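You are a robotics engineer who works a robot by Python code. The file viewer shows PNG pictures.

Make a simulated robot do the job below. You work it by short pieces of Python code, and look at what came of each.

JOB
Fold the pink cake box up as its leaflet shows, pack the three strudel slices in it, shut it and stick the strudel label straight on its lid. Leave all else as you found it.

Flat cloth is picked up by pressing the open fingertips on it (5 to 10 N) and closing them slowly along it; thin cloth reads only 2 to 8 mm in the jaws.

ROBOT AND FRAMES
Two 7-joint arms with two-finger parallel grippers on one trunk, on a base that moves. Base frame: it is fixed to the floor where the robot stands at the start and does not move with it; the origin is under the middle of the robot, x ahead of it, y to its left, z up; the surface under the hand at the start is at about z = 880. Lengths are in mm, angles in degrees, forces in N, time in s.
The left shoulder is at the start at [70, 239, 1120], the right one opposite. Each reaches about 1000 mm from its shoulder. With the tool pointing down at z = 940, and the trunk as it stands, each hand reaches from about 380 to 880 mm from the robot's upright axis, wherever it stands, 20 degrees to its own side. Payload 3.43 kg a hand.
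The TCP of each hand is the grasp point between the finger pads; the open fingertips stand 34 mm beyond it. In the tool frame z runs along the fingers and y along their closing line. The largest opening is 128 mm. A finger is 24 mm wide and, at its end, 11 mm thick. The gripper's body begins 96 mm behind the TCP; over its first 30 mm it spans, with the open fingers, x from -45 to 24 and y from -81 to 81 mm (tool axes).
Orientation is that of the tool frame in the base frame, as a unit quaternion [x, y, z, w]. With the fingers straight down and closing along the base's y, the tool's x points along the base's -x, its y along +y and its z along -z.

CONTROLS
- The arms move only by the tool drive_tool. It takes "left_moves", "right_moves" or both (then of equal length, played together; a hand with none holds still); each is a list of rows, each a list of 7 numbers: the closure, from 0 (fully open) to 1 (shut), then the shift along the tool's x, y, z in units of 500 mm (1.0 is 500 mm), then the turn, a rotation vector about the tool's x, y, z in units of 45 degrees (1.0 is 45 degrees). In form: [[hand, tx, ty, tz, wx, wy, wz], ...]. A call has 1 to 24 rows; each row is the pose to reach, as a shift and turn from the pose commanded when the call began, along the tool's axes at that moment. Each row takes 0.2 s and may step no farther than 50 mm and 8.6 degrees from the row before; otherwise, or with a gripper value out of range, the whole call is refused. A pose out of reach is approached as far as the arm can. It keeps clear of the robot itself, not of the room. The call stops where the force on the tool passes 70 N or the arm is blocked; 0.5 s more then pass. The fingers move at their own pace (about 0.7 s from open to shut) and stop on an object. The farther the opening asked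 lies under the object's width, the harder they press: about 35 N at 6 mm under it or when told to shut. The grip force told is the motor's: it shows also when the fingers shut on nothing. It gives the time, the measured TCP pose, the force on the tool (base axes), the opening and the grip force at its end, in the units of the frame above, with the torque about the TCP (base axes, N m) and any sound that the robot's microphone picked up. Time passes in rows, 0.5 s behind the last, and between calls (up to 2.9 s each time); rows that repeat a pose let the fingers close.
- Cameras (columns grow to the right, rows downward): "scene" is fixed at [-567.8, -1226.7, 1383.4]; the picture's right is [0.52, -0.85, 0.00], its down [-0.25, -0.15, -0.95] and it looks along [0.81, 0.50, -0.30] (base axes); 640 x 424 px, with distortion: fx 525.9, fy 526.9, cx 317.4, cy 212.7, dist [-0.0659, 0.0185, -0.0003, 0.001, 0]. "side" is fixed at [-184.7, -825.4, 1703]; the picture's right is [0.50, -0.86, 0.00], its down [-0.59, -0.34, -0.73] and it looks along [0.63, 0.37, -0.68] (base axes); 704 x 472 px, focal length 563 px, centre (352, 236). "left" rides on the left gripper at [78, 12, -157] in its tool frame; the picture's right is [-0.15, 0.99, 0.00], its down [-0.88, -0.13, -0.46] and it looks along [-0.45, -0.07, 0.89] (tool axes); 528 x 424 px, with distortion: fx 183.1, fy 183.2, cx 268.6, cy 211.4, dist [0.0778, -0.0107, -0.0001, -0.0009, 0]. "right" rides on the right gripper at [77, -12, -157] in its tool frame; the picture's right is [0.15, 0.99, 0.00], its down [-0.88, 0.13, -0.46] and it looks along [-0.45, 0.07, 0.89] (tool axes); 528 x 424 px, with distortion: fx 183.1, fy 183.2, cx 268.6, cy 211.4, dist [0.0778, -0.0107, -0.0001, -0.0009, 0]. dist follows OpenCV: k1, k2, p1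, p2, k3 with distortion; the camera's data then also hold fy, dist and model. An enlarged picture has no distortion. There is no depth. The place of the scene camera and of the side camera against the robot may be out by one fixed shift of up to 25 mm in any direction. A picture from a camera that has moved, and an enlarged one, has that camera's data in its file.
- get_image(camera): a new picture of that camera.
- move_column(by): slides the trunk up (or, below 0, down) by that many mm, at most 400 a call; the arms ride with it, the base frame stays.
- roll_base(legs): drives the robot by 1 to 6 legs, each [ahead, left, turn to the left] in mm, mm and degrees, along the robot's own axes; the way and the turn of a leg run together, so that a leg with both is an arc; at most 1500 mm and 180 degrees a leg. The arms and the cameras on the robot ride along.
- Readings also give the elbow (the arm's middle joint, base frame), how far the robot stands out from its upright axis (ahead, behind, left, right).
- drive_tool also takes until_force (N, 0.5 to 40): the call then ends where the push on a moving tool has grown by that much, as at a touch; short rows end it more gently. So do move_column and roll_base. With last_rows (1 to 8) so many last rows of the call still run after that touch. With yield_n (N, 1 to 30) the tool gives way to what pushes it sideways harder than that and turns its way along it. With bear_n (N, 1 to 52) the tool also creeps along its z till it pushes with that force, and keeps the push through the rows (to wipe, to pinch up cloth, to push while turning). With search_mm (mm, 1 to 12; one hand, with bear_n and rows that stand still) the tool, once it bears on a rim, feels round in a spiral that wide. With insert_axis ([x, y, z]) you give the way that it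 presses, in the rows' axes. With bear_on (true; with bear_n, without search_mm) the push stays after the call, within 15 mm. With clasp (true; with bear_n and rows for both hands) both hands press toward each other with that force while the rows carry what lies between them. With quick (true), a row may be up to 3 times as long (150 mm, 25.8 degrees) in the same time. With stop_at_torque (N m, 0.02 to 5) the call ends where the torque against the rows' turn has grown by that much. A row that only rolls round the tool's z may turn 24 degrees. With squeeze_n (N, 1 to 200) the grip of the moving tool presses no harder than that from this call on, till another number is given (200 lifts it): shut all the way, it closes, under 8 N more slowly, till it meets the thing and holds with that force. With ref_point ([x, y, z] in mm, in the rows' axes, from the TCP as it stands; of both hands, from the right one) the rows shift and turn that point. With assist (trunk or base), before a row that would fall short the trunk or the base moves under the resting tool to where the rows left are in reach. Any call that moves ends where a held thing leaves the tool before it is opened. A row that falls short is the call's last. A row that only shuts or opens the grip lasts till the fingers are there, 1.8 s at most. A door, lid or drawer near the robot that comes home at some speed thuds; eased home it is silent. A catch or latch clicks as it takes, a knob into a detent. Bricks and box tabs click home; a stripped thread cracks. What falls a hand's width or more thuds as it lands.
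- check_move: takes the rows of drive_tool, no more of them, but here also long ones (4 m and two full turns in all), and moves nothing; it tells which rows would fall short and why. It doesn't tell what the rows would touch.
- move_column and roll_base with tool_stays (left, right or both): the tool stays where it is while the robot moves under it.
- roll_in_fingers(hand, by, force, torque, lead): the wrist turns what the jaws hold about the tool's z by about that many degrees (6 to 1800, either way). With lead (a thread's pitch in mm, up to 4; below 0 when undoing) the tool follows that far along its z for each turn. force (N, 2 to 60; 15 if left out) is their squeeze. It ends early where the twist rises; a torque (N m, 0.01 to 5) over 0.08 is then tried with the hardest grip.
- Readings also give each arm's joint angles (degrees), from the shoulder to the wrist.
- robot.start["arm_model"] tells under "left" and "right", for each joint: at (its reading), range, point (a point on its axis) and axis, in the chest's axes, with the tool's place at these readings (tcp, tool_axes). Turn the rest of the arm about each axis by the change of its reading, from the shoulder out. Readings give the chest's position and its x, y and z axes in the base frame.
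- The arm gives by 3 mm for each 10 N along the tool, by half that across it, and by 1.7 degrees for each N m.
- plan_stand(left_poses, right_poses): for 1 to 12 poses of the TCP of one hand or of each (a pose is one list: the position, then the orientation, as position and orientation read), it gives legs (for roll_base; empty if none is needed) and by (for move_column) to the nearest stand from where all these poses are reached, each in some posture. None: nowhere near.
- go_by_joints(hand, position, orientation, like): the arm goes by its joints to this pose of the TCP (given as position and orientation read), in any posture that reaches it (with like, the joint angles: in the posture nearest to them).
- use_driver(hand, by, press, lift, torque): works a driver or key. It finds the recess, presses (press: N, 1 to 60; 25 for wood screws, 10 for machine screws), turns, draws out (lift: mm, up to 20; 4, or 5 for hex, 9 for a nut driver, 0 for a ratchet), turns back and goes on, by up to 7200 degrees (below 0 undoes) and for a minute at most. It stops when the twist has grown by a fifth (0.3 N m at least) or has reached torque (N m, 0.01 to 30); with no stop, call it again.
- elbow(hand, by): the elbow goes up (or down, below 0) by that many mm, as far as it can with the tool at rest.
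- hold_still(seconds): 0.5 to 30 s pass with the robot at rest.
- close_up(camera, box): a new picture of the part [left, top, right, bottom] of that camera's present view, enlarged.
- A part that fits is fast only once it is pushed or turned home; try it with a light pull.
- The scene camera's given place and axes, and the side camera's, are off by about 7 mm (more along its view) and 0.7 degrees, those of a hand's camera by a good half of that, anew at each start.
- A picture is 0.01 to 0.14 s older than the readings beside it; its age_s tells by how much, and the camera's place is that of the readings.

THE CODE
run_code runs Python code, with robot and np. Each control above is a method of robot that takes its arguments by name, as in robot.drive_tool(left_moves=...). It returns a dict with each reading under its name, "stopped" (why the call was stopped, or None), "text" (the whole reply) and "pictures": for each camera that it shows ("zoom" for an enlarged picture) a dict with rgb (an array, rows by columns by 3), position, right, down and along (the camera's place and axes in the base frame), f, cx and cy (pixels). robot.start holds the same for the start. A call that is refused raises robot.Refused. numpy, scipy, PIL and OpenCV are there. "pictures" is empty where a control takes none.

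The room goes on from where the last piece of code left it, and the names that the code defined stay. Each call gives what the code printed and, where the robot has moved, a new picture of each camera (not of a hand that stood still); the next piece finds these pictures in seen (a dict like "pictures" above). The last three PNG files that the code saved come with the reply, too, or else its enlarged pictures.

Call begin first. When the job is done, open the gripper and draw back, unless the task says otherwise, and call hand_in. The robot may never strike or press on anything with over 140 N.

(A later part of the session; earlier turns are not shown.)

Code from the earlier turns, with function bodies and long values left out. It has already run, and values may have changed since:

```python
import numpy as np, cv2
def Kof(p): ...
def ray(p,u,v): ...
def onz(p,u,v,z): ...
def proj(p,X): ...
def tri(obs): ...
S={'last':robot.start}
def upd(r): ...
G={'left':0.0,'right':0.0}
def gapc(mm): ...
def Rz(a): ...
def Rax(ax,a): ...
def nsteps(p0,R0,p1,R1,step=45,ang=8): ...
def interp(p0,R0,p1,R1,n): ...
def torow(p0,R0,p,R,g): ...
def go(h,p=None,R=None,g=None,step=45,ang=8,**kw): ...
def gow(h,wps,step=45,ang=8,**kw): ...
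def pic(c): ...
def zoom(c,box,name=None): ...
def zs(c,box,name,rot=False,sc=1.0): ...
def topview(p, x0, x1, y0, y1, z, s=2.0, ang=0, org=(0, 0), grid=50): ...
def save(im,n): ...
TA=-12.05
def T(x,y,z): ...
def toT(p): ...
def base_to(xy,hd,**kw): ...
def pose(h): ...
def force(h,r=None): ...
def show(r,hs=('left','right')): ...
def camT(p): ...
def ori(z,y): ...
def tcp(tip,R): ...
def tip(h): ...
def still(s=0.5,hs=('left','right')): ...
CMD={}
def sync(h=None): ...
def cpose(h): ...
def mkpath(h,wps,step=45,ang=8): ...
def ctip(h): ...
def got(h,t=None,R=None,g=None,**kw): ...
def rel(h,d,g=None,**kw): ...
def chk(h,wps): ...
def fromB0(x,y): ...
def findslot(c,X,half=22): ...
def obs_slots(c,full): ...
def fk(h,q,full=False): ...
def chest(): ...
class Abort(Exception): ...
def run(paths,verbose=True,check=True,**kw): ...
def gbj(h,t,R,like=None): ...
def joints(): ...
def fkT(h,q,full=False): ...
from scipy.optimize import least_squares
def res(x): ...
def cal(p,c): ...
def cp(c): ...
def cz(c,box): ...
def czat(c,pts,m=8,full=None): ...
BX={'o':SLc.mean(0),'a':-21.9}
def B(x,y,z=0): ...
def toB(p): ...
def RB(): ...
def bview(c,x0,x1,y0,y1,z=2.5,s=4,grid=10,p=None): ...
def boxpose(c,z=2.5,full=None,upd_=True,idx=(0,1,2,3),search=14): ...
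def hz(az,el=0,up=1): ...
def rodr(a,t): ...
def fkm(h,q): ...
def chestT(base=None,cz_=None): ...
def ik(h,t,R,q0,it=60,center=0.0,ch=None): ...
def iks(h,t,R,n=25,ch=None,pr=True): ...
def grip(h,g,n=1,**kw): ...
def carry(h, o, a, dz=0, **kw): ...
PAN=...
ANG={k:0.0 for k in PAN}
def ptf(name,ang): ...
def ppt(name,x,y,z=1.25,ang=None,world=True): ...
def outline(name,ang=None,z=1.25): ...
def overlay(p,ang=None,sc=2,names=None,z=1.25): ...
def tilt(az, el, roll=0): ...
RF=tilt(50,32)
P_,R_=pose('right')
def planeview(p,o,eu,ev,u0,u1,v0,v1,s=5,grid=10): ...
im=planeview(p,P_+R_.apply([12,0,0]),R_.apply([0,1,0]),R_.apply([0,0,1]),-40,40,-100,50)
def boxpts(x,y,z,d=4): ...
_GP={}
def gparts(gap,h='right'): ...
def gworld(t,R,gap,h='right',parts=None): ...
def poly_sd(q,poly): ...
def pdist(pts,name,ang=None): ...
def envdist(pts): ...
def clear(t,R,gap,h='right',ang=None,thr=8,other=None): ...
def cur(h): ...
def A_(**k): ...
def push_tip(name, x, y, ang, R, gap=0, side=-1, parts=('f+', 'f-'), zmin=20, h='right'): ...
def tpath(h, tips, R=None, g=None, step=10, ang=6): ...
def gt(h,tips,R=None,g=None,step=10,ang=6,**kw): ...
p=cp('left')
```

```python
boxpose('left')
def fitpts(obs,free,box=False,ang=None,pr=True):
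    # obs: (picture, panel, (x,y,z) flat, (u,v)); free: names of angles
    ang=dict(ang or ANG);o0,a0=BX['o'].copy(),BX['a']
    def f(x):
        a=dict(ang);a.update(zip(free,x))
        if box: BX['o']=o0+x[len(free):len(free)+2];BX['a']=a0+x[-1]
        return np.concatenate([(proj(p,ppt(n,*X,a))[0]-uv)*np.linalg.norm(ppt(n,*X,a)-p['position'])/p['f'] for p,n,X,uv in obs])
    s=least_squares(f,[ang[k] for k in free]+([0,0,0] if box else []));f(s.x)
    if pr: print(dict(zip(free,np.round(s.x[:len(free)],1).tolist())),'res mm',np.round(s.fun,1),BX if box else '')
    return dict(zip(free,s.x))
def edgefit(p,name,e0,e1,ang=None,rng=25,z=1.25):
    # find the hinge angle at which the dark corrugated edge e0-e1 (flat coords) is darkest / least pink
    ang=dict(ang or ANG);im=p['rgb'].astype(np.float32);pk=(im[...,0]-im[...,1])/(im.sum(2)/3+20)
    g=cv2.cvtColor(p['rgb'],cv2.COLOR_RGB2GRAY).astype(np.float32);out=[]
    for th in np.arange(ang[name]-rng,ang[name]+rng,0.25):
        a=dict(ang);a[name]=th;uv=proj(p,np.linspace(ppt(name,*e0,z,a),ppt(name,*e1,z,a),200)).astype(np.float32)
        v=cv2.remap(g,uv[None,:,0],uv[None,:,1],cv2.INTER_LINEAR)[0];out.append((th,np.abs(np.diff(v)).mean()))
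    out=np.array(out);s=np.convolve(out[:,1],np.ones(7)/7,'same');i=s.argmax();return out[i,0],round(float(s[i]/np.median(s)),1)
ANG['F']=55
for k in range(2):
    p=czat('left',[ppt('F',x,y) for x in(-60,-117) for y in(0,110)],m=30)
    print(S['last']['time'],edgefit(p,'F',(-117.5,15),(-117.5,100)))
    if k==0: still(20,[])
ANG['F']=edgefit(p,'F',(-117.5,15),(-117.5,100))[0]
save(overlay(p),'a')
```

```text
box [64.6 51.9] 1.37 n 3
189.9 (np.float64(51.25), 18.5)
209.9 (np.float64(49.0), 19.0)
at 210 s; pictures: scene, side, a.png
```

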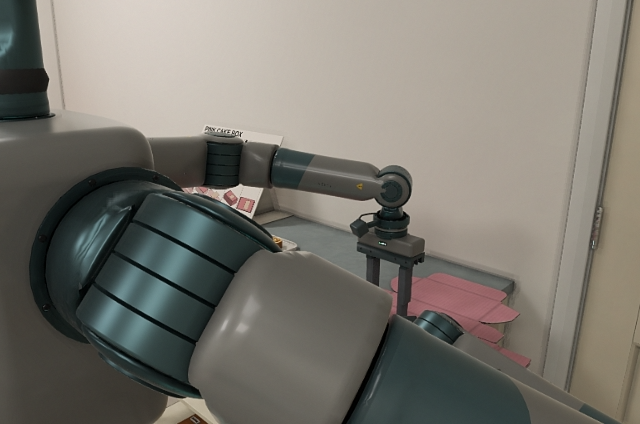

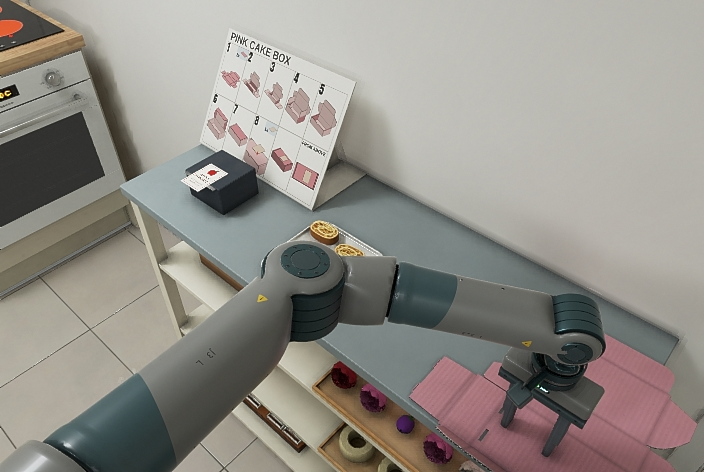

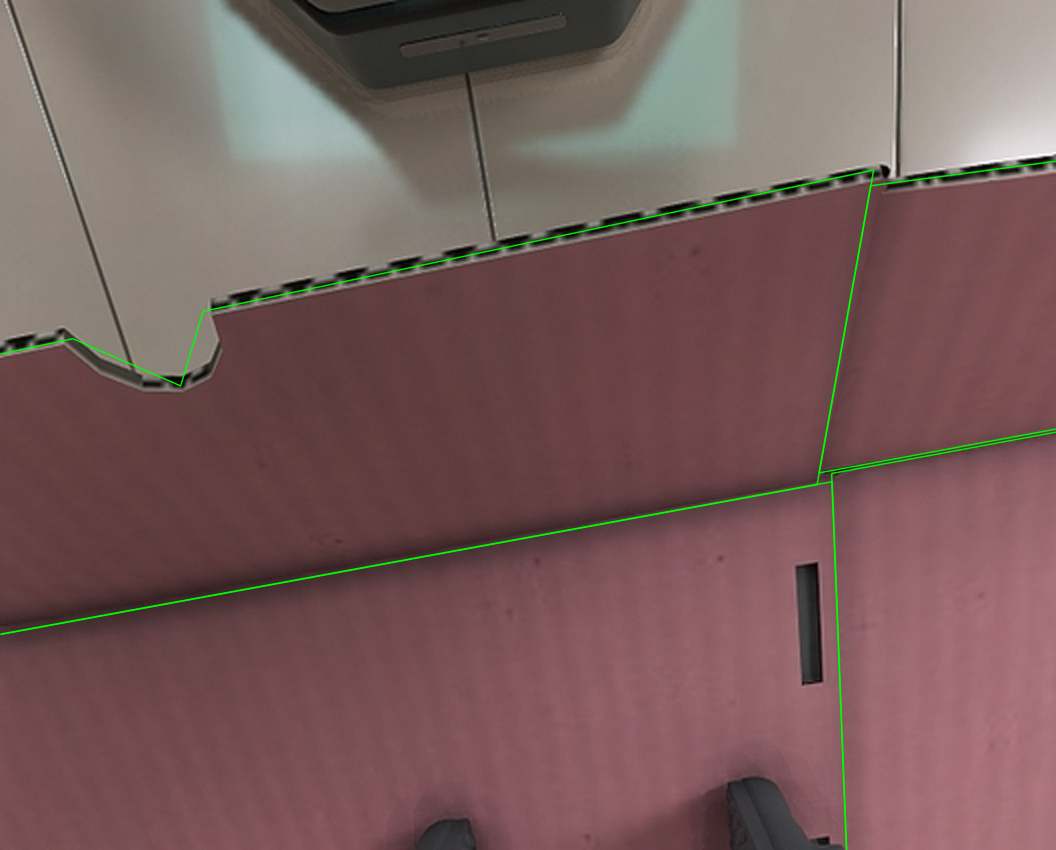

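```python
rel('left',[0,0,-4])
def fangle(c='left',guess=None,rng=30,e=((-117.5,15),(-117.5,100))):
    if guess is not None: ANG['F']=guess
    p=czat(c,[ppt('F',x,y) for x in(-60,-117) for y in(e[0][1]-10,e[1][1]+10)],m=45)
    a,q=edgefit(p,'F',*e,rng=rng);ANG['F']=a;print('t',S['last']['time'],'F',a,q);return p
gt('right',[push_tip('F',-104,-30,A_(F=th),RF) for th in (35,50,60,70,80,90,100,110,118,124)],RF,step=6)
still(0.5);boxpose('left');fangle(guess=120)
still(8);p=fangle(guess=120);save(overlay(p),'a')
gt('right',[push_tip('F',-104,-30,A_(F=th),RF) for th in (110,100,90,80,70)]+[B(-140,-60,40)],RF,step=8)
boxpose('left');fangle(guess=90)
still(10,[]);fangle();still(20,[]);p=fangle()
save(overlay(cp('left')),'b')
```

```text
!!  left off by [ 1.91 -0.31 15.3 ] [ 0.05 -0.58 -0.35] F 26.04860840812806
L tip [ 77.2 102.7 883.6] z [ 0.01 -0.   -1.  ] y [-0.01  1.   -0.  ] F [ 1.9 -2.1 25.9] gap 60.3 gf 0.0
R tip [ 24.6  32.8 929.2] z [ 0.54  0.65 -0.53] y [-0.77  0.64  0.  ] F [-6.6 -3.1 -2.5] gap 0.0 gf 27.1
L tip [ 77.2 102.7 883.6] z [ 0.01 -0.   -1.  ] y [-0.01  1.   -0.  ] F [ 2.4 -0.1 27.3] gap 60.3 gf 0.1
R tip [ 24.9  33.  929.4] z [ 0.54  0.65 -0.53] y [-0.77  0.64  0.  ] F [-6.7 -2.5 -1.8] gap 0.0 gf 27.1
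slots found 1
t 217.9 F 124.5 14.9
L tip [ 77.3 102.9 883.6] z [ 0.01  0.   -1.  ] y [-0.01  1.    0.  ] F [ 0.8 -0.8 28.6] gap 60.3 gf 0.1
R tip [ 27.4  31.7 930.4] z [ 0.54  0.65 -0.53] y [-0.77  0.64  0.  ] F [-4.  -1.7 -0.8] gap 0.0 gf 27.2
t 225.9 F 125.5 15.3
R tip [-74.6 -12.5 920.6] z [ 0.54  0.65 -0.53] y [-0.77  0.64 -0.  ] F [-0.1 -0.4  0. ] gap 0.0 gf 27.1
box [66.  52.1] 1.23 n 3
t 230.1 F 96.0 9.9
t 240.1 F 95.75 10.4
t 260.1 F 95.75 10.6
at 260 s; pictures: scene, right, side, a.png, b.png
```

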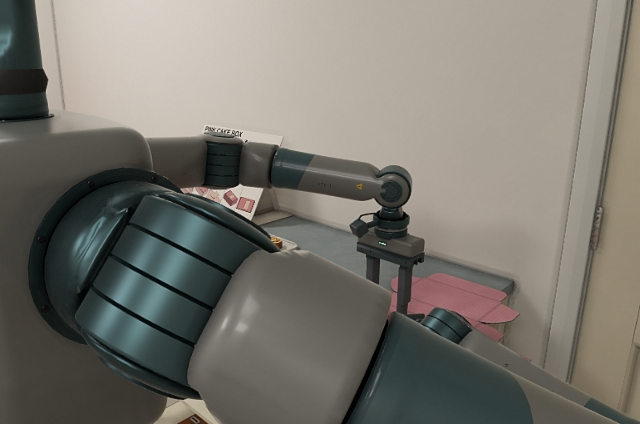

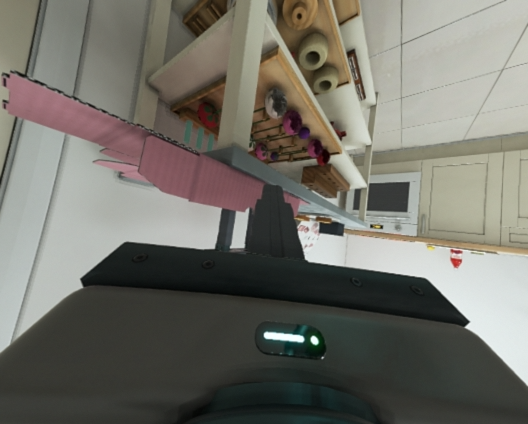

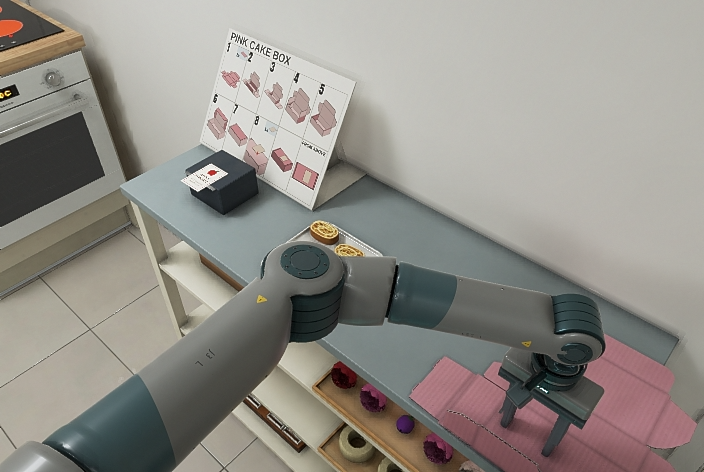

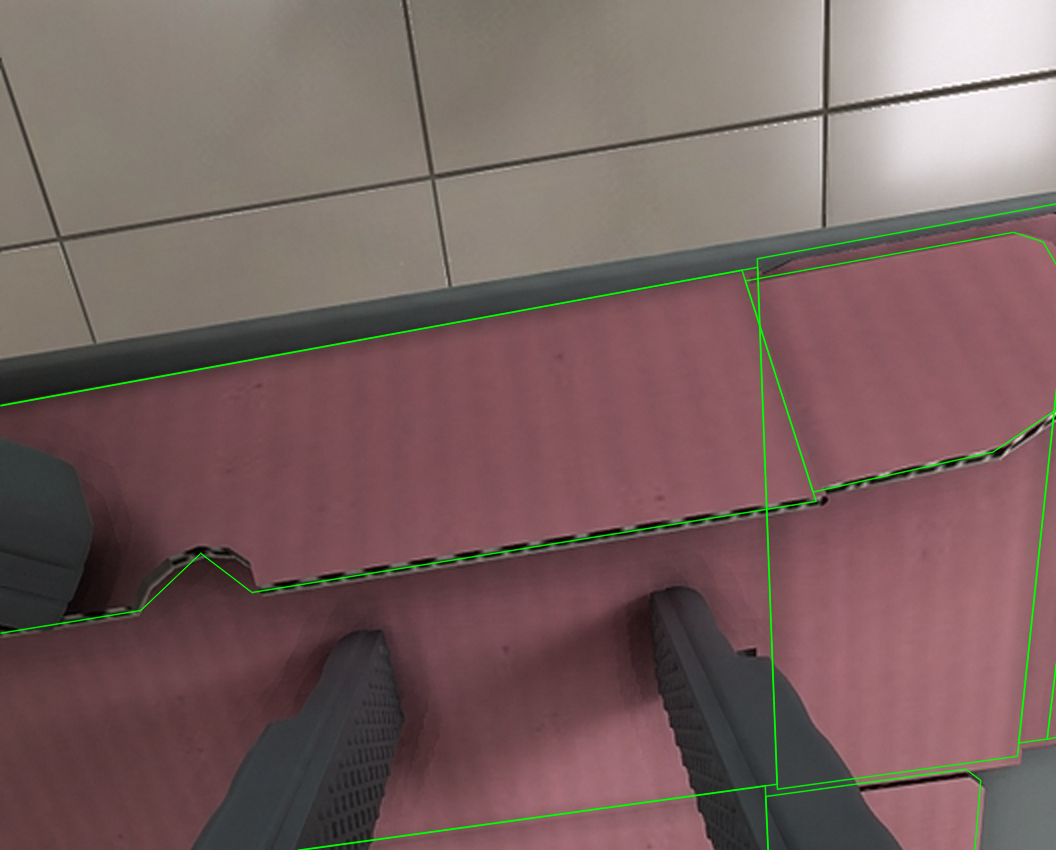

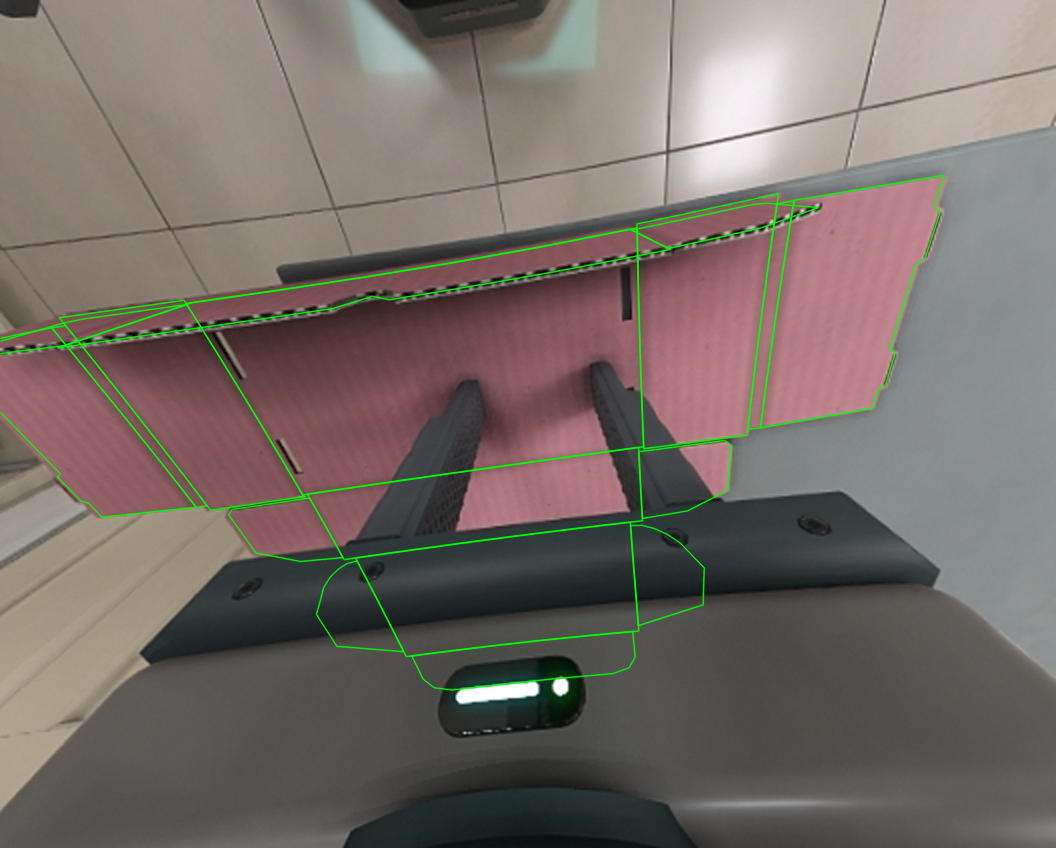

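```python
RH=tilt(0,53);tH=B(17,15,2.5+7.2)
print('hold',clear(tH,RH,100,'left',A_(K=120),thr=15))
def Rk(th): return tilt(108,np.interp(th,[0,40,120],[-3,0,12]))
def yk(th): return np.interp(th,[0,30,80],[-78,-78,-50])
for th in(0,15,30,45,60,75,90,105,120):
    a=A_(K=th);t=push_tip('K',104,yk(th),a,Rk(th));print(th,np.round(toB(t),1),clear(t,Rk(th),0,'right',a,other=(tH,RH,100,'left')))
for bx in(-520,-470):
  for cz_ in(1130,1240):
    ch=chestT((bx,20),cz_);print('base',bx,cz_)
    print(' L');iks('left',tH,RH,ch=ch,n=12)
    print(' R');iks('right',push_tip('K',104,-78,A_(K=0),Rk(0)),Rk(0),ch=ch,n=12)
```

```text
hold f+/floor:0.3 f+/F:13.8 f+/table:2.8 f-/floor:0.3 f-/F:11.8 f-/table:2.8 body/lid:0.4 body/tuck:2.2 body/dL:0.6 wrist/tuck:9.0
0 [101.9 -71.  -11.5] f+/K:0.0 f+/lid:7.5 f+/eKR:1.7 f+/table:4.7 f-/K:0.0 f-/lid:0.9 f-/eKR:1.8 f-/dR:1.6 f-/table:2.8 body/IR:8.0
15 [110.5 -70.6   0.1] f+/K:0.0 f+/lid:4.2 f+/eKR:2.4 f+/dR:5.4 f+/table:4.2 f-/K:2.2 f-/lid:3.8 f-/dR:5.4 f-/table:2.4
30 [107.  -71.2  11. ] f+/K:0.0 f+/lid:7.2 f+/eKR:3.2 f+/table:5.2 f-/K:4.5 f-/lid:7.1 f-/table:3.4
45 [100.5 -62.1  20.5] f+/K:0.0 f+/eKR:3.8 f-/K:6.4 body/IR:5.9
60 [ 91.6 -55.1  27.9] f+/K:0.0 f+/eKR:5.1 f-/K:8.0
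75 [ 81.2 -46.9  33.1] f+/K:0.0
90 [ 69.5 -43.4  42. ] f+/K:0.0 f+/lid:5.3 hands:40
105 [ 57.  -41.7  55.3] f+/K:0.0 f+/lid:3.0 hands:36
120 [ 45.5 -41.1  51.6] f+/K:0.0 f+/lid:5.9 f-/K:7.4 hands:25
base -520 1130
 L
   [ 101.   22. -107.  124. -125.   84.  -72.] margin 20 elb [ -50.  391. 1198.] wr [ -80.   67. 1106.]
   [ 89.  24. -93. 125.  51. -95. 100.] margin 19 elb [ -48.  404. 1122.] wr [ -80.   67. 1106.]
 R
   [ 64.  15. -68.  26. -23.  99.  74.] margin 16 elb [ -68. -298.  960.] wr [ 253. -273.  855.]
   [  75.   14. -123.   26. -154.  -99. -119.] margin 10 elb [ -50. -293. 1003.] wr [ 253. -273.  855.]
   [  57.    7.  -12.   26.  105. -109.  -97.] margin 6 elb [ -77. -261.  929.] wr [ 253. -273.  855.]
base -520 1240
 L
   [  87.   21. -110.  121. -140.   84.  -70.] margin 23 elb [ -44.  387. 1210.] wr [ -80.   67. 1106.]
   [ 65.  24. -84. 121.  31. -99.  88.] margin 16 elb [ -85.  404. 1071.] wr [ -80.   67. 1106.]
   [  30.    6.  -42.  121.    0. -112.   42.] margin 3 elb [-214.  285.  884.] wr [ -80.   67. 1106.]
 R
base -470 1130
 L
   [ 103.   20. -108.  132. -125.   87.  -63.] margin 12 elb [   2.  378. 1212.] wr [ -80.   67. 1106.]
   [ 92.  22. -97. 132.  53. -97. 110.] margin 12 elb [   5.  393. 1140.] wr [ -80.   67. 1106.]
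 R
   [ 60.  27. -71.  53. -19.  84.  77.] margin 31 elb [ -55. -382.  941.] wr [ 253. -273.  855.]
   [ 45.  14. -22.  53. 119. -99. -85.] margin 16 elb [ -84. -309.  859.] wr [ 253. -273.  855.]
   [  78.   25. -119.   53. -160.  -84. -124.] margin 4 elb [ -15. -374. 1035.] wr [ 253. -273.  855.]
base -470 1240
 L
   [  88.   19. -113.  128. -140.   89.  -62.] margin 16 elb [  10.  375. 1215.] wr [ -80.   67. 1106.]
   [  65.   23.  -87.  128.   30. -104.   95.] margin 11 elb [ -35.  401. 1069.] wr [ -80.   67. 1106.]
 R
   [ 56.  13. -68.  22. -27. 100.  64.] margin 15 elb [ -46. -286. 1013.] wr [ 253. -273.  855.]
   [  65.   12. -125.   22. -154. -100. -127.] margin 10 elb [ -27. -282. 1045.] wr [ 253. -273.  855.]
   [  50.    6.  -12.   22.  100. -109. -108.] margin 6 elb [ -56. -257.  991.] wr [ 253. -273.  855.]
at 260 s; pictures: none, as the robot has not moved
```

```python
got('right',B(-150,-230,130),RF)
rel('left',[0,0,18],step=6);sync('left');rel('left',[0,0,180])
got('right',B(-60,-330,200),tilt(75,25));joints()
r=upd(robot.move_column(by=-100));sync();show(r)
r=base_to(T(-485,20,0),TA);sync();show(r)
joints()
RH=tilt(0,51);tH=B(10,12,2.5+7.3)
print('hold',clear(tH,RH,100,'left',A_(K=119),thr=15))
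chk('left',[(tH+[0,0,100],RH),(tH,RH)])
def Rk(th): return tilt(110,np.interp(th,[0,15,50,120],[-3,0,8,14]))
def yk(th): return np.interp(th,[0,35,80],[-81,-81,-55])
chk('right',[(B(130,-250,100),Rk(0)),(B(140,-185,-25),Rk(0)),(B(102,-74,-25),Rk(0)),(B(45,-45,50),Rk(120))])
```

```text
R tip [ -79.4 -180.8 1011.2] z [ 0.54  0.65 -0.53] y [-0.77  0.64 -0.  ] F [-0.8 -0.9  0.2] gap 0.0 gf 26.7
L tip [ 74.1 103.  883.9] z [-0. -0. -1.] y [ 0.  1. -0.] F [ 1.1  0.7 -0.8] gap 60.4 gf 0.2
L tip [  74.7  103.6 1065. ] z [-0. -0. -1.] y [ 0.  1. -0.] F [ 0.2 -0.6 -0.1] gap 60.4 gf 0.0
R tip [  12.6 -277.2 1081. ] z [ 0.23  0.88 -0.42] y [-0.97  0.26  0.  ] F [ 0.6  0.9 -0.8] gap 0.0 gf 27.5
left [97.2, 14.5, -86.9, 72.9, -84.8, 96.6, -121.2] elbow [-131.  374. 1296.]
right [66.0, 70.3, -63.8, 88.2, 142.2, -63.7, -72.9] elbow [-386. -574. 1186.]
L tip [ 74.1 103.3 966.5] z [ 0.  0. -1.] y [0. 1. 0.] F [ 0.6 -0.2  0.1] gap 60.4 gf 0.2
R tip [  13.4 -277.1  981. ] z [ 0.24  0.88 -0.42] y [-0.96  0.26  0.  ] F [-0.7 -0.   0.6] gap 0.0 gf 27.1
[-254.4, -806.1, -11.3] None T [-488.83   20.4     0.  ]
L tip [206.1  71.4 964.4] z [-0. -0. -1.] y [-0.01  1.   -0.  ] F [0.2 0.4 0.2] gap 60.4 gf 0.1
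R tip [ 149.  -310.5  980. ] z [ 0.23  0.88 -0.42] y [-0.97  0.25  0.  ] F [-0.4 -0.5 -0.7] gap 0.0 gf 27.3
left [97.5, 14.4, -87.6, 72.7, -84.4, 96.1, -121.4] elbow [  -3.  342. 1200.]
right [65.9, 70.2, -63.7, 88.0, 141.9, -63.6, -72.8] elbow [-249. -611. 1083.]
hold f+/floor:0.1 f+/F:5.7 f+/table:2.6 f-/floor:0.1 f-/F:3.5 f-/table:2.6 body/lid:14.0 body/dL:14.4
every row is in reach
right hand would fall short: row 2, 3 (row 2: joint 5, 6 at its end (1 is at the shoulder); short by 127.0 mm and 1.0 degrees; another posture of the arm reaches the last pose; with assist the robot looks for a place from which the rows are in reach)
at 271 s; pictures: scene, right, left, side
```

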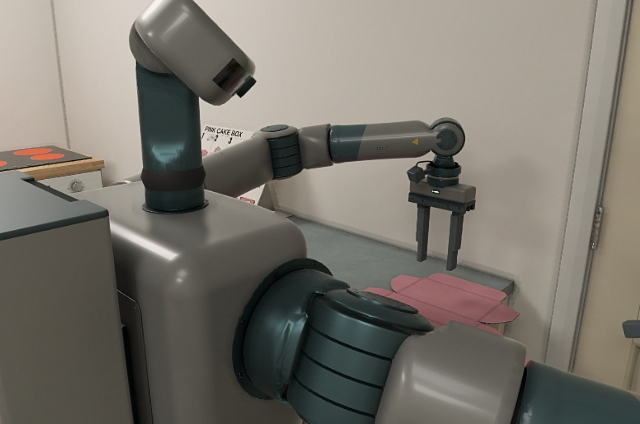

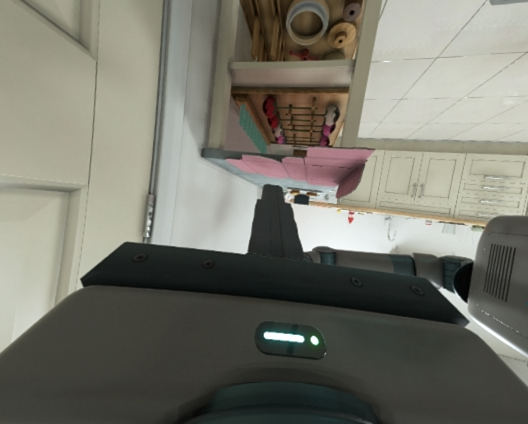

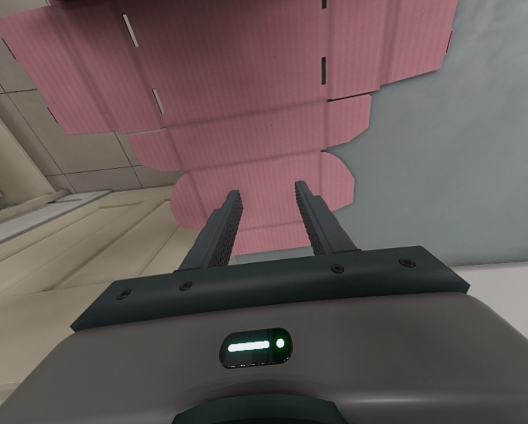

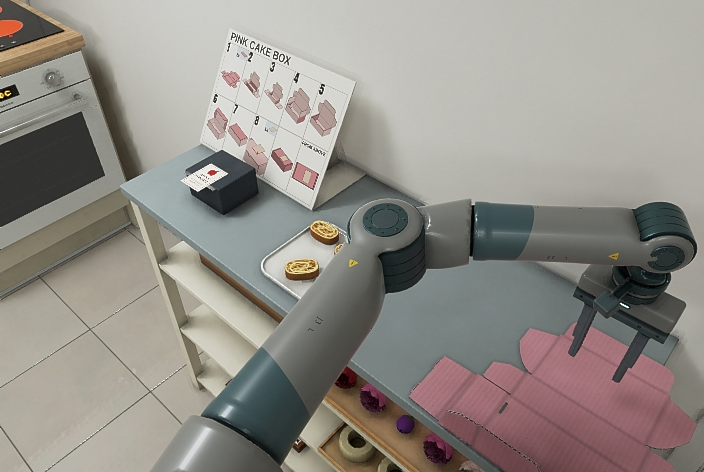

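```python
def qpath_report(h,qa,qb,n=7):
    for t in np.linspace(0,1,n):
        q=np.array(qa)+(np.array(qb)-np.array(qa))*t;P,R,pts,_=fkT(h,q,True)
        print(np.round(q),'tip',np.round(P+R.apply([0,0,34])),'z',R.apply([0,0,1]),'elb',np.round(pts[3]),'wr',np.round(pts[5]))
qn=S['last']['right_joint angles']
qA=[70,85,-70,120,120,-12,-60];qB=[70,85,-70,120,-40,12,100]
qpath_report('right',qn,qA,4);qpath_report('right',qA,qB,4)
```

```text
[ 66.  70. -64.  88. 142. -64. -73.] tip [ 148. -309.  985.] z [ 0.23  0.88 -0.42] elb [-246. -609. 1085.] wr [  86. -546. 1099.]
[ 67.  75. -66.  99. 135. -46. -69.] tip [ 165. -310.  999.] z [ 0.44  0.79 -0.43] elb [-276. -623. 1102.] wr [  46. -522. 1116.]
[ 69.  80. -68. 109. 127. -29. -64.] tip [ 169. -307. 1035.] z [ 0.62  0.71 -0.34] elb [-308. -634. 1117.] wr [   1. -498. 1127.]
[ 70.  85. -70. 120. 120. -12. -60.] tip [ 151. -296. 1090.] z [ 0.74  0.66 -0.16] elb [-342. -642. 1130.] wr [ -48. -473. 1134.]
[ 70.  85. -70. 120. 120. -12. -60.] tip [ 151. -296. 1090.] z [ 0.74  0.66 -0.16] elb [-342. -642. 1130.] wr [ -48. -473. 1134.]
[ 70.  85. -70. 120.  67.  -4.  -7.] tip [ 176. -323. 1121.] z [ 0.83  0.56 -0.05] elb [-342. -642. 1130.] wr [ -48. -473. 1134.]
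[ 70.  85. -70. 120.  13.   4.  47.] tip [ 161. -303. 1143.] z [0.77 0.63 0.03] elb [-342. -642. 1130.] wr [ -48. -473. 1134.]
[ 70.  85. -70. 120. -40.  12. 100.] tip [ 142. -284. 1103.] z [ 0.71  0.7  -0.11] elb [-342. -642. 1130.] wr [ -48. -473. 1134.]
at 271 s; pictures: none, as the robot has not moved
```

```python
def gq(h,q):
    P_,R_=fkT(h,q);return gbj(h,P_+R_.apply([0,0,34]),R_,like=q)
gq('right',qA);gq('right',qB)
got('left',tH+[-10,0,90],RH,gapc(100))
boxpose('left')
tH=B(10,12,2.5+7.3)
got('left',tH+[0,0,12],RB()*RH,step=15)
r=rel('left',[0,0,-20],step=3,until_force=3)
print(toB(tip('left')));joints()
chk('right',[(B(130,-250,100),Rk(0)),(B(140,-185,-25),Rk(0)),(B(102,-74,-25),Rk(0)),(B(45,-45,50),Rk(120))])
save(overlay(cp('left')),'a')
```

```text
R tip [ 151.4 -297.9 1089.3] z [ 0.74  0.65 -0.17] y [-0.64  0.61 -0.46] F [ 0.3  0.2 -0.3] gap 0.0 gf 27.5
[64.1, 84.9, -63.2, 120.4, 115.5, -12.8, -55.4]
R tip [ 142.8 -283.5 1101.1] z [ 0.71  0.7  -0.12] y [-0.66  0.59 -0.47] F [ 0.5 -0.1 -1.1] gap 0.0 gf 27.5
[87.2, 85.5, -86.1, 120.6, -40.6, 11.8, 102.2]
L tip [ 65.6  65.  980.1] z [ 0.63 -0.   -0.77] y [ 0.  1. -0.] F [-0.6  1.1  0.9] gap 100.2 gf 0.0
box [62.4 51.1] 1.04 n 2
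L tip [ 71.5  64.5 902.1] z [ 0.63  0.01 -0.78] y [-0.02  1.    0.  ] F [ 0.1  0.  -0.6] gap 100.2 gf 0.1
L tip [ 70.   64.7 891. ] z [ 0.63  0.01 -0.78] y [-0.02  1.    0.  ] F [-0.5  0.5  0.3] gap 100.1 gf 0.0
STOPPED stopped in row 6 (left hand): the force on the tool changed by as much as was asked; the commanded pose now lies on the row's line, as far along as the tool got
[ 7.82 13.53 10.61]
left [95.4, 20.2, -101.0, 132.7, -128.5, 95.8, -66.1] elbow [  -9.  384. 1166.]
right [87.2, 85.4, -86.0, 120.5, -40.6, 11.8, 102.3] elbow [-346. -641. 1128.]
right hand would fall short: row 2 (row 2: joint 6 at its end (1 is at the shoulder); short by 71.0 mm and 0.0 degrees; another posture of the arm reaches the last pose; with assist the robot looks for a place from which the rows are in reach)
at 283 s; pictures: scene, right, left, side, a.png
```

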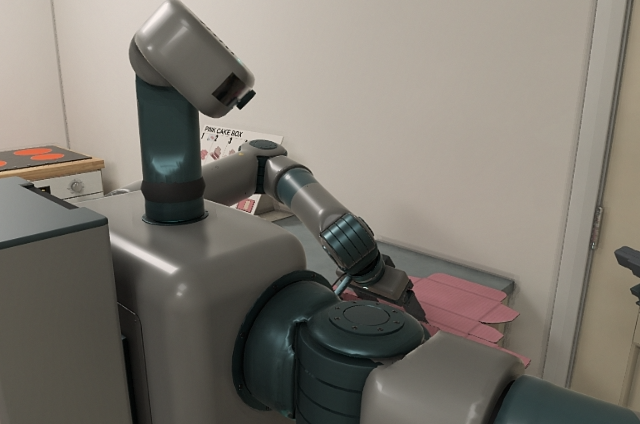

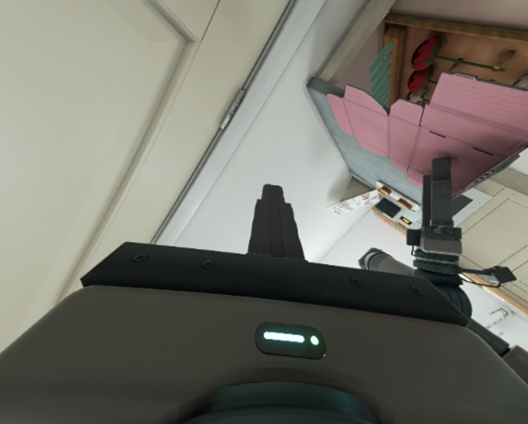

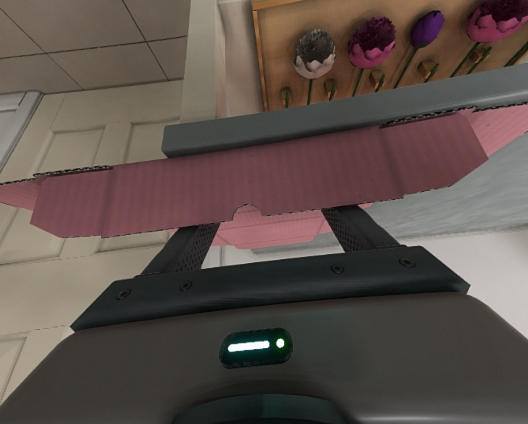

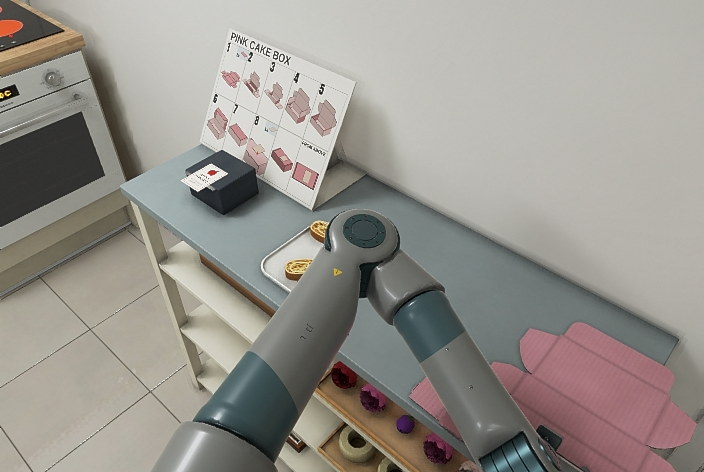

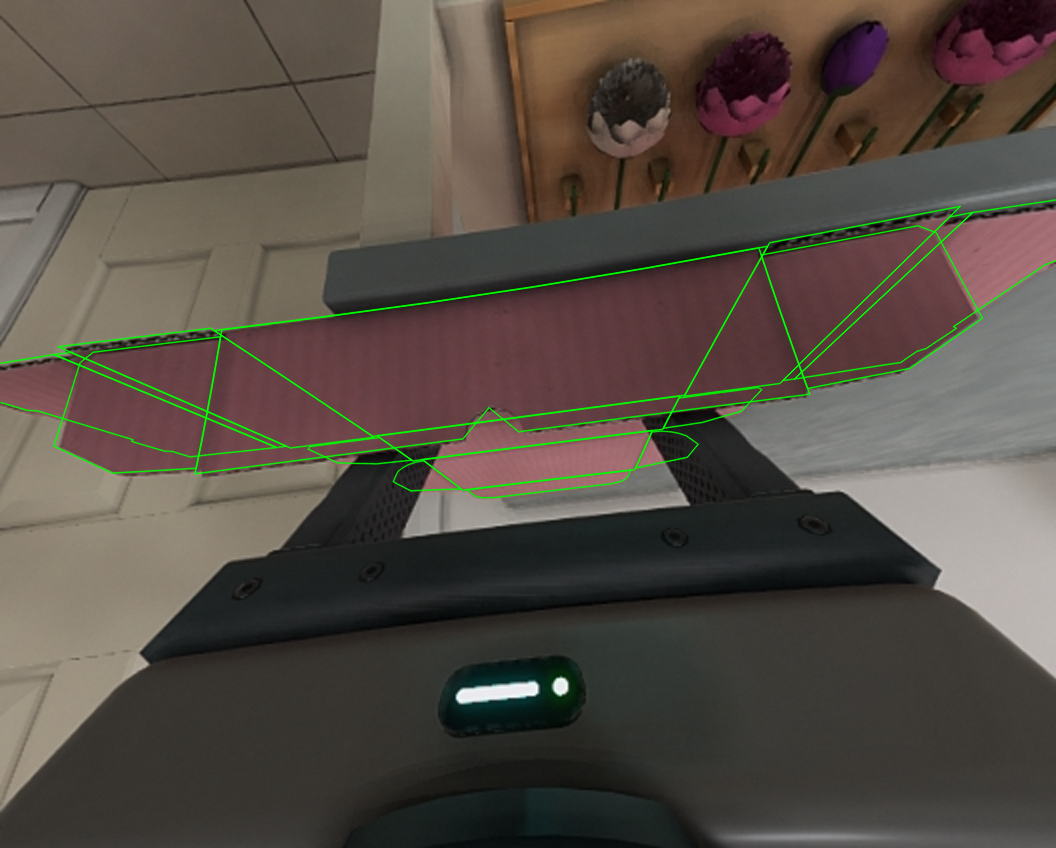

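```python
rel('left',[0,0,-9]);
def pclear(h,path,angs=None,other=None,thr=8,every=1):
    for i,(p,R,g) in enumerate(path):
        if i%every and i!=len(path)-1: continue
        t=p+R.apply([0,0,34]);c=clear(t,R,128*(1-g),h,angs,thr,other)
        if c: print(i,np.round(toB(t)),c)
def pchk(h,path):
    n=len(path);idx=sorted(set(np.linspace(0,n-1,min(n,24)).round().astype(int)))
    t=robot.check_move(**{h+'_moves':[torow(*CMD[h],*path[i]) for i in idx]})['text'];print(t);return 'every row' in t
app=[(B(125,-260,110),tilt(80,5)),(B(125,-200,-35),tilt(92,-3)),(B(118,-130,-35),tilt(102,-3)),(B(102,-75,-30),Rk(0))]
path=tpath('right',app,step=25)
pclear('right',path,other=cur('left'),thr=12);pchk('right',path)
```

```text
L tip [ 71.7  65.1 890.6] z [ 0.64  0.01 -0.77] y [-0.01  1.    0.  ] F [-0.4  0.3 20. ] gap 99.8 gf 0.1
20 [102. -75. -30.] f+/table:10.1 f-/table:8.0
every row is in reach
at 284 s; pictures: scene, side
```

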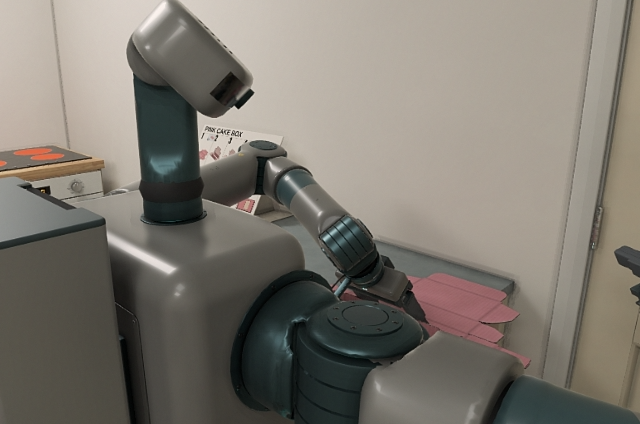

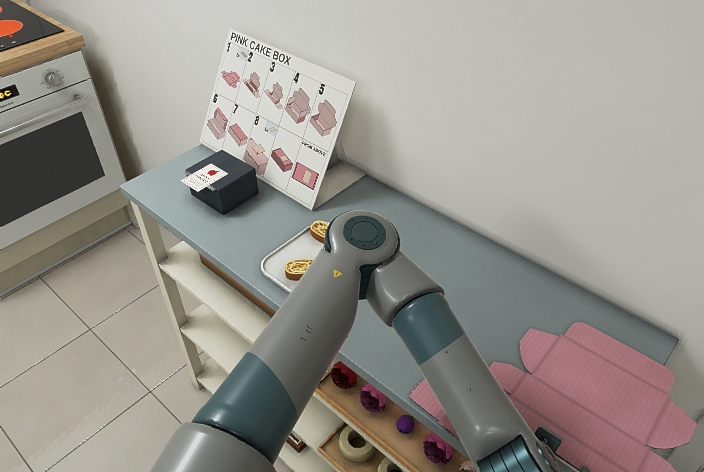

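```python
run({'right':path});joints()
def kpath(ths): return [(push_tip('K',104,yk(th),A_(K=th),Rk(th)),Rk(th)) for th in ths]
for ths in([0,8,15,22,30],[38,45,52,60]):
    pa=tpath('right',kpath(ths),step=6)
    run({'right':pa});print(force('left'))
ANG['K']=60
save(overlay(cp('right')),'a')
```

```text
R tip [165.4 -22.7 852.4] z [-0.34  0.94  0.05] y [-0.94 -0.34 -0.  ] F [ 0.3 -0.3 -0.4] gap 0.0 gf 27.8
left [95.1, 19.8, -101.4, 133.1, -129.7, 96.5, -65.5] elbow [ -10.  382. 1161.]
right [64.3, 24.8, -83.1, 45.3, -10.5, 89.0, 70.4] elbow [ -51. -365.  960.]
R tip [169.7 -20.  889.8] z [-0.34  0.94 -0.06] y [-0.94 -0.34 -0.  ] F [-0.1  0.1 -9.8] gap 0.0 gf 27.4
[-0.26  0.76 22.8 ]
R tip [155.2 -10.7 909. ] z [-0.34  0.93 -0.15] y [-0.94 -0.34 -0.  ] F [ 4.7 -4.7 -5. ] gap 0.0 gf 27.2
[ 0.2   1.47 19.9 ]
at 294 s; pictures: scene, right, side, a.png
```

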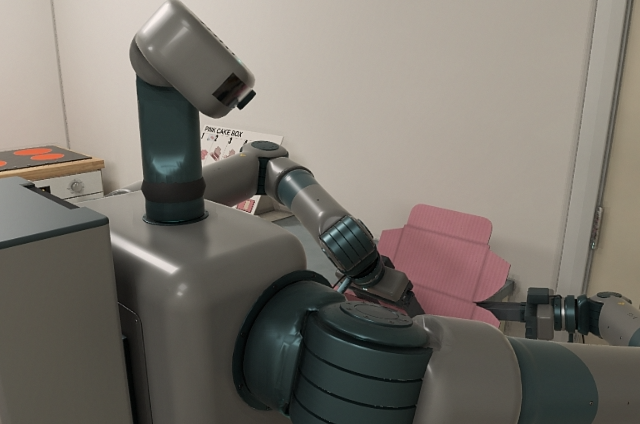

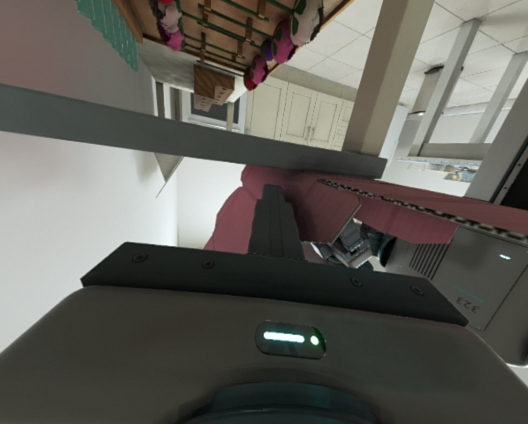

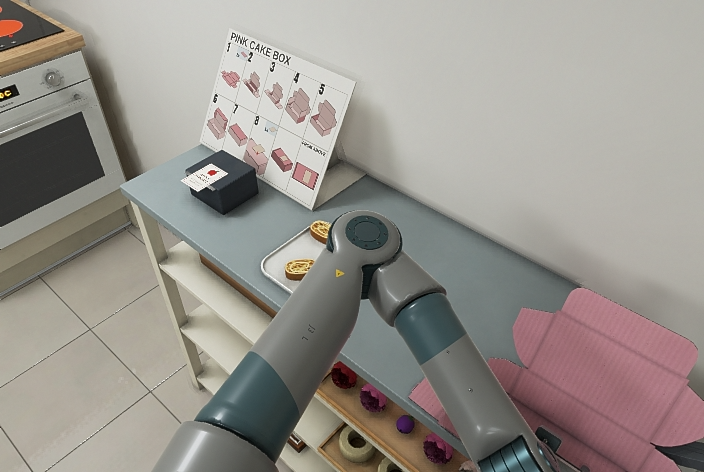

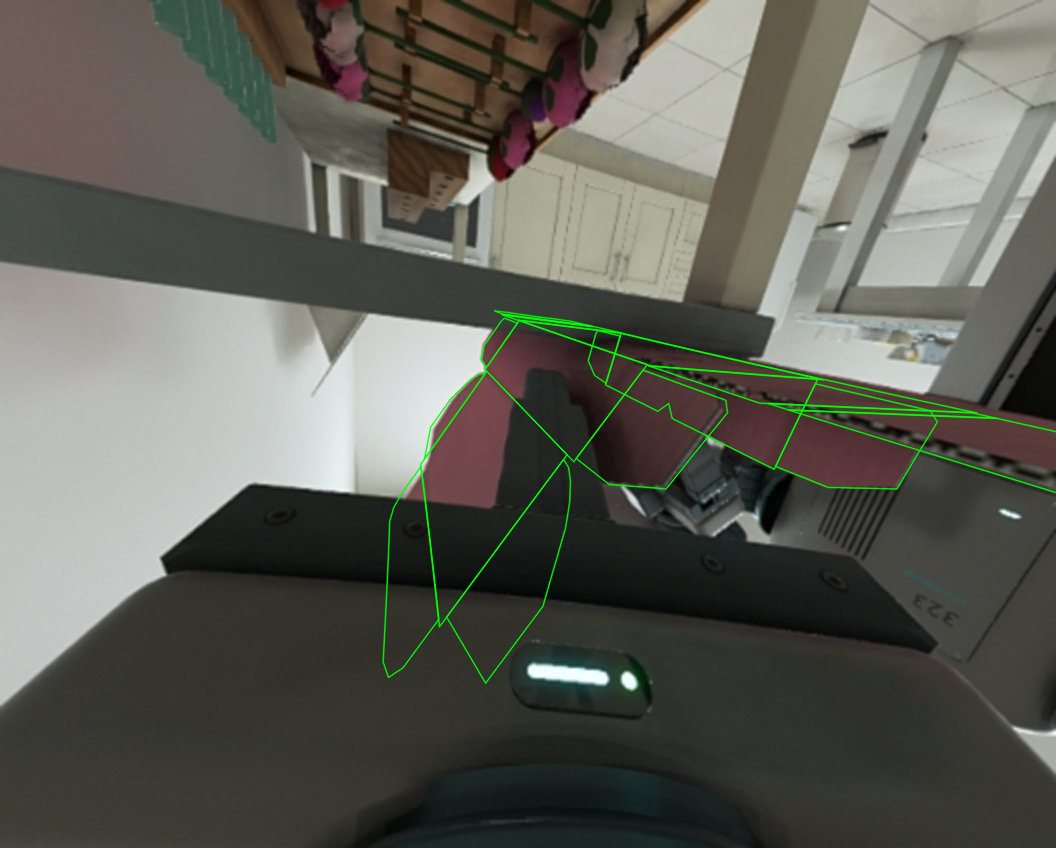

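```python
def arc_tips(name,x,yf,ths,Rf,**kw):
    # like push_tip, but the tip's middle keeps its distance from the hinge
    out=[]
    for th in ths:
        a=A_(**{name:th});R=Rf(th);y=yf(th);t=push_tip(name,x,y,a,R,**kw)
        Rm,tt=ptf(name,a);q=(toB(t)-tt)@Rm;out.append((ppt(name,x,y,q[2],a),R))
    return out
pa=tpath('right',arc_tips('K',102,lambda th:np.interp(th,[60,100],[-62,-52]),[68,76,84,92,100,108,116],Rk),step=6)
run({'right':pa});still(0.5)
ANG['K']=116
save(overlay(cp('right')),'a');pK1=cz('right',[200,130,460,260])
gt('right',arc_tips('K',102,lambda th:-52,[105,95,85,75],Rk),step=8)
gt('right',[(B(110,-200,90),tilt(100,14))],step=20)
ANG['K']=88
save(overlay(cp('right')),'b')
```

```text
R tip [117.4  -1.  929.7] z [-0.32  0.92 -0.24] y [-0.94 -0.34 -0.01] F [ 6.3 -1.  -2.3] gap 0.0 gf 27.0
L tip [ 70.7  64.7 891.3] z [ 0.64  0.01 -0.77] y [-0.01  1.   -0.  ] F [-1.6  0.8 19.9] gap 99.8 gf 0.0
R tip [116.8  -1.1 929.7] z [-0.33  0.91 -0.24] y [-0.94 -0.34 -0.01] F [ 6.  -0.8 -2.3] gap 0.0 gf 27.2
R tip [144.2  -0.3 922.5] z [-0.34  0.92 -0.18] y [-0.94 -0.35  0.  ] F [-0.1  0.9  0.2] gap 0.0 gf 27.6
R tip [ 176.2 -147.5  970.4] z [-0.17  0.96 -0.24] y [-0.99 -0.17 -0.  ] F [ 0.9 -0.1 -1. ] gap 0.0 gf 27.2
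at 301 s; pictures: scene, right, side, a.png, b.png
```

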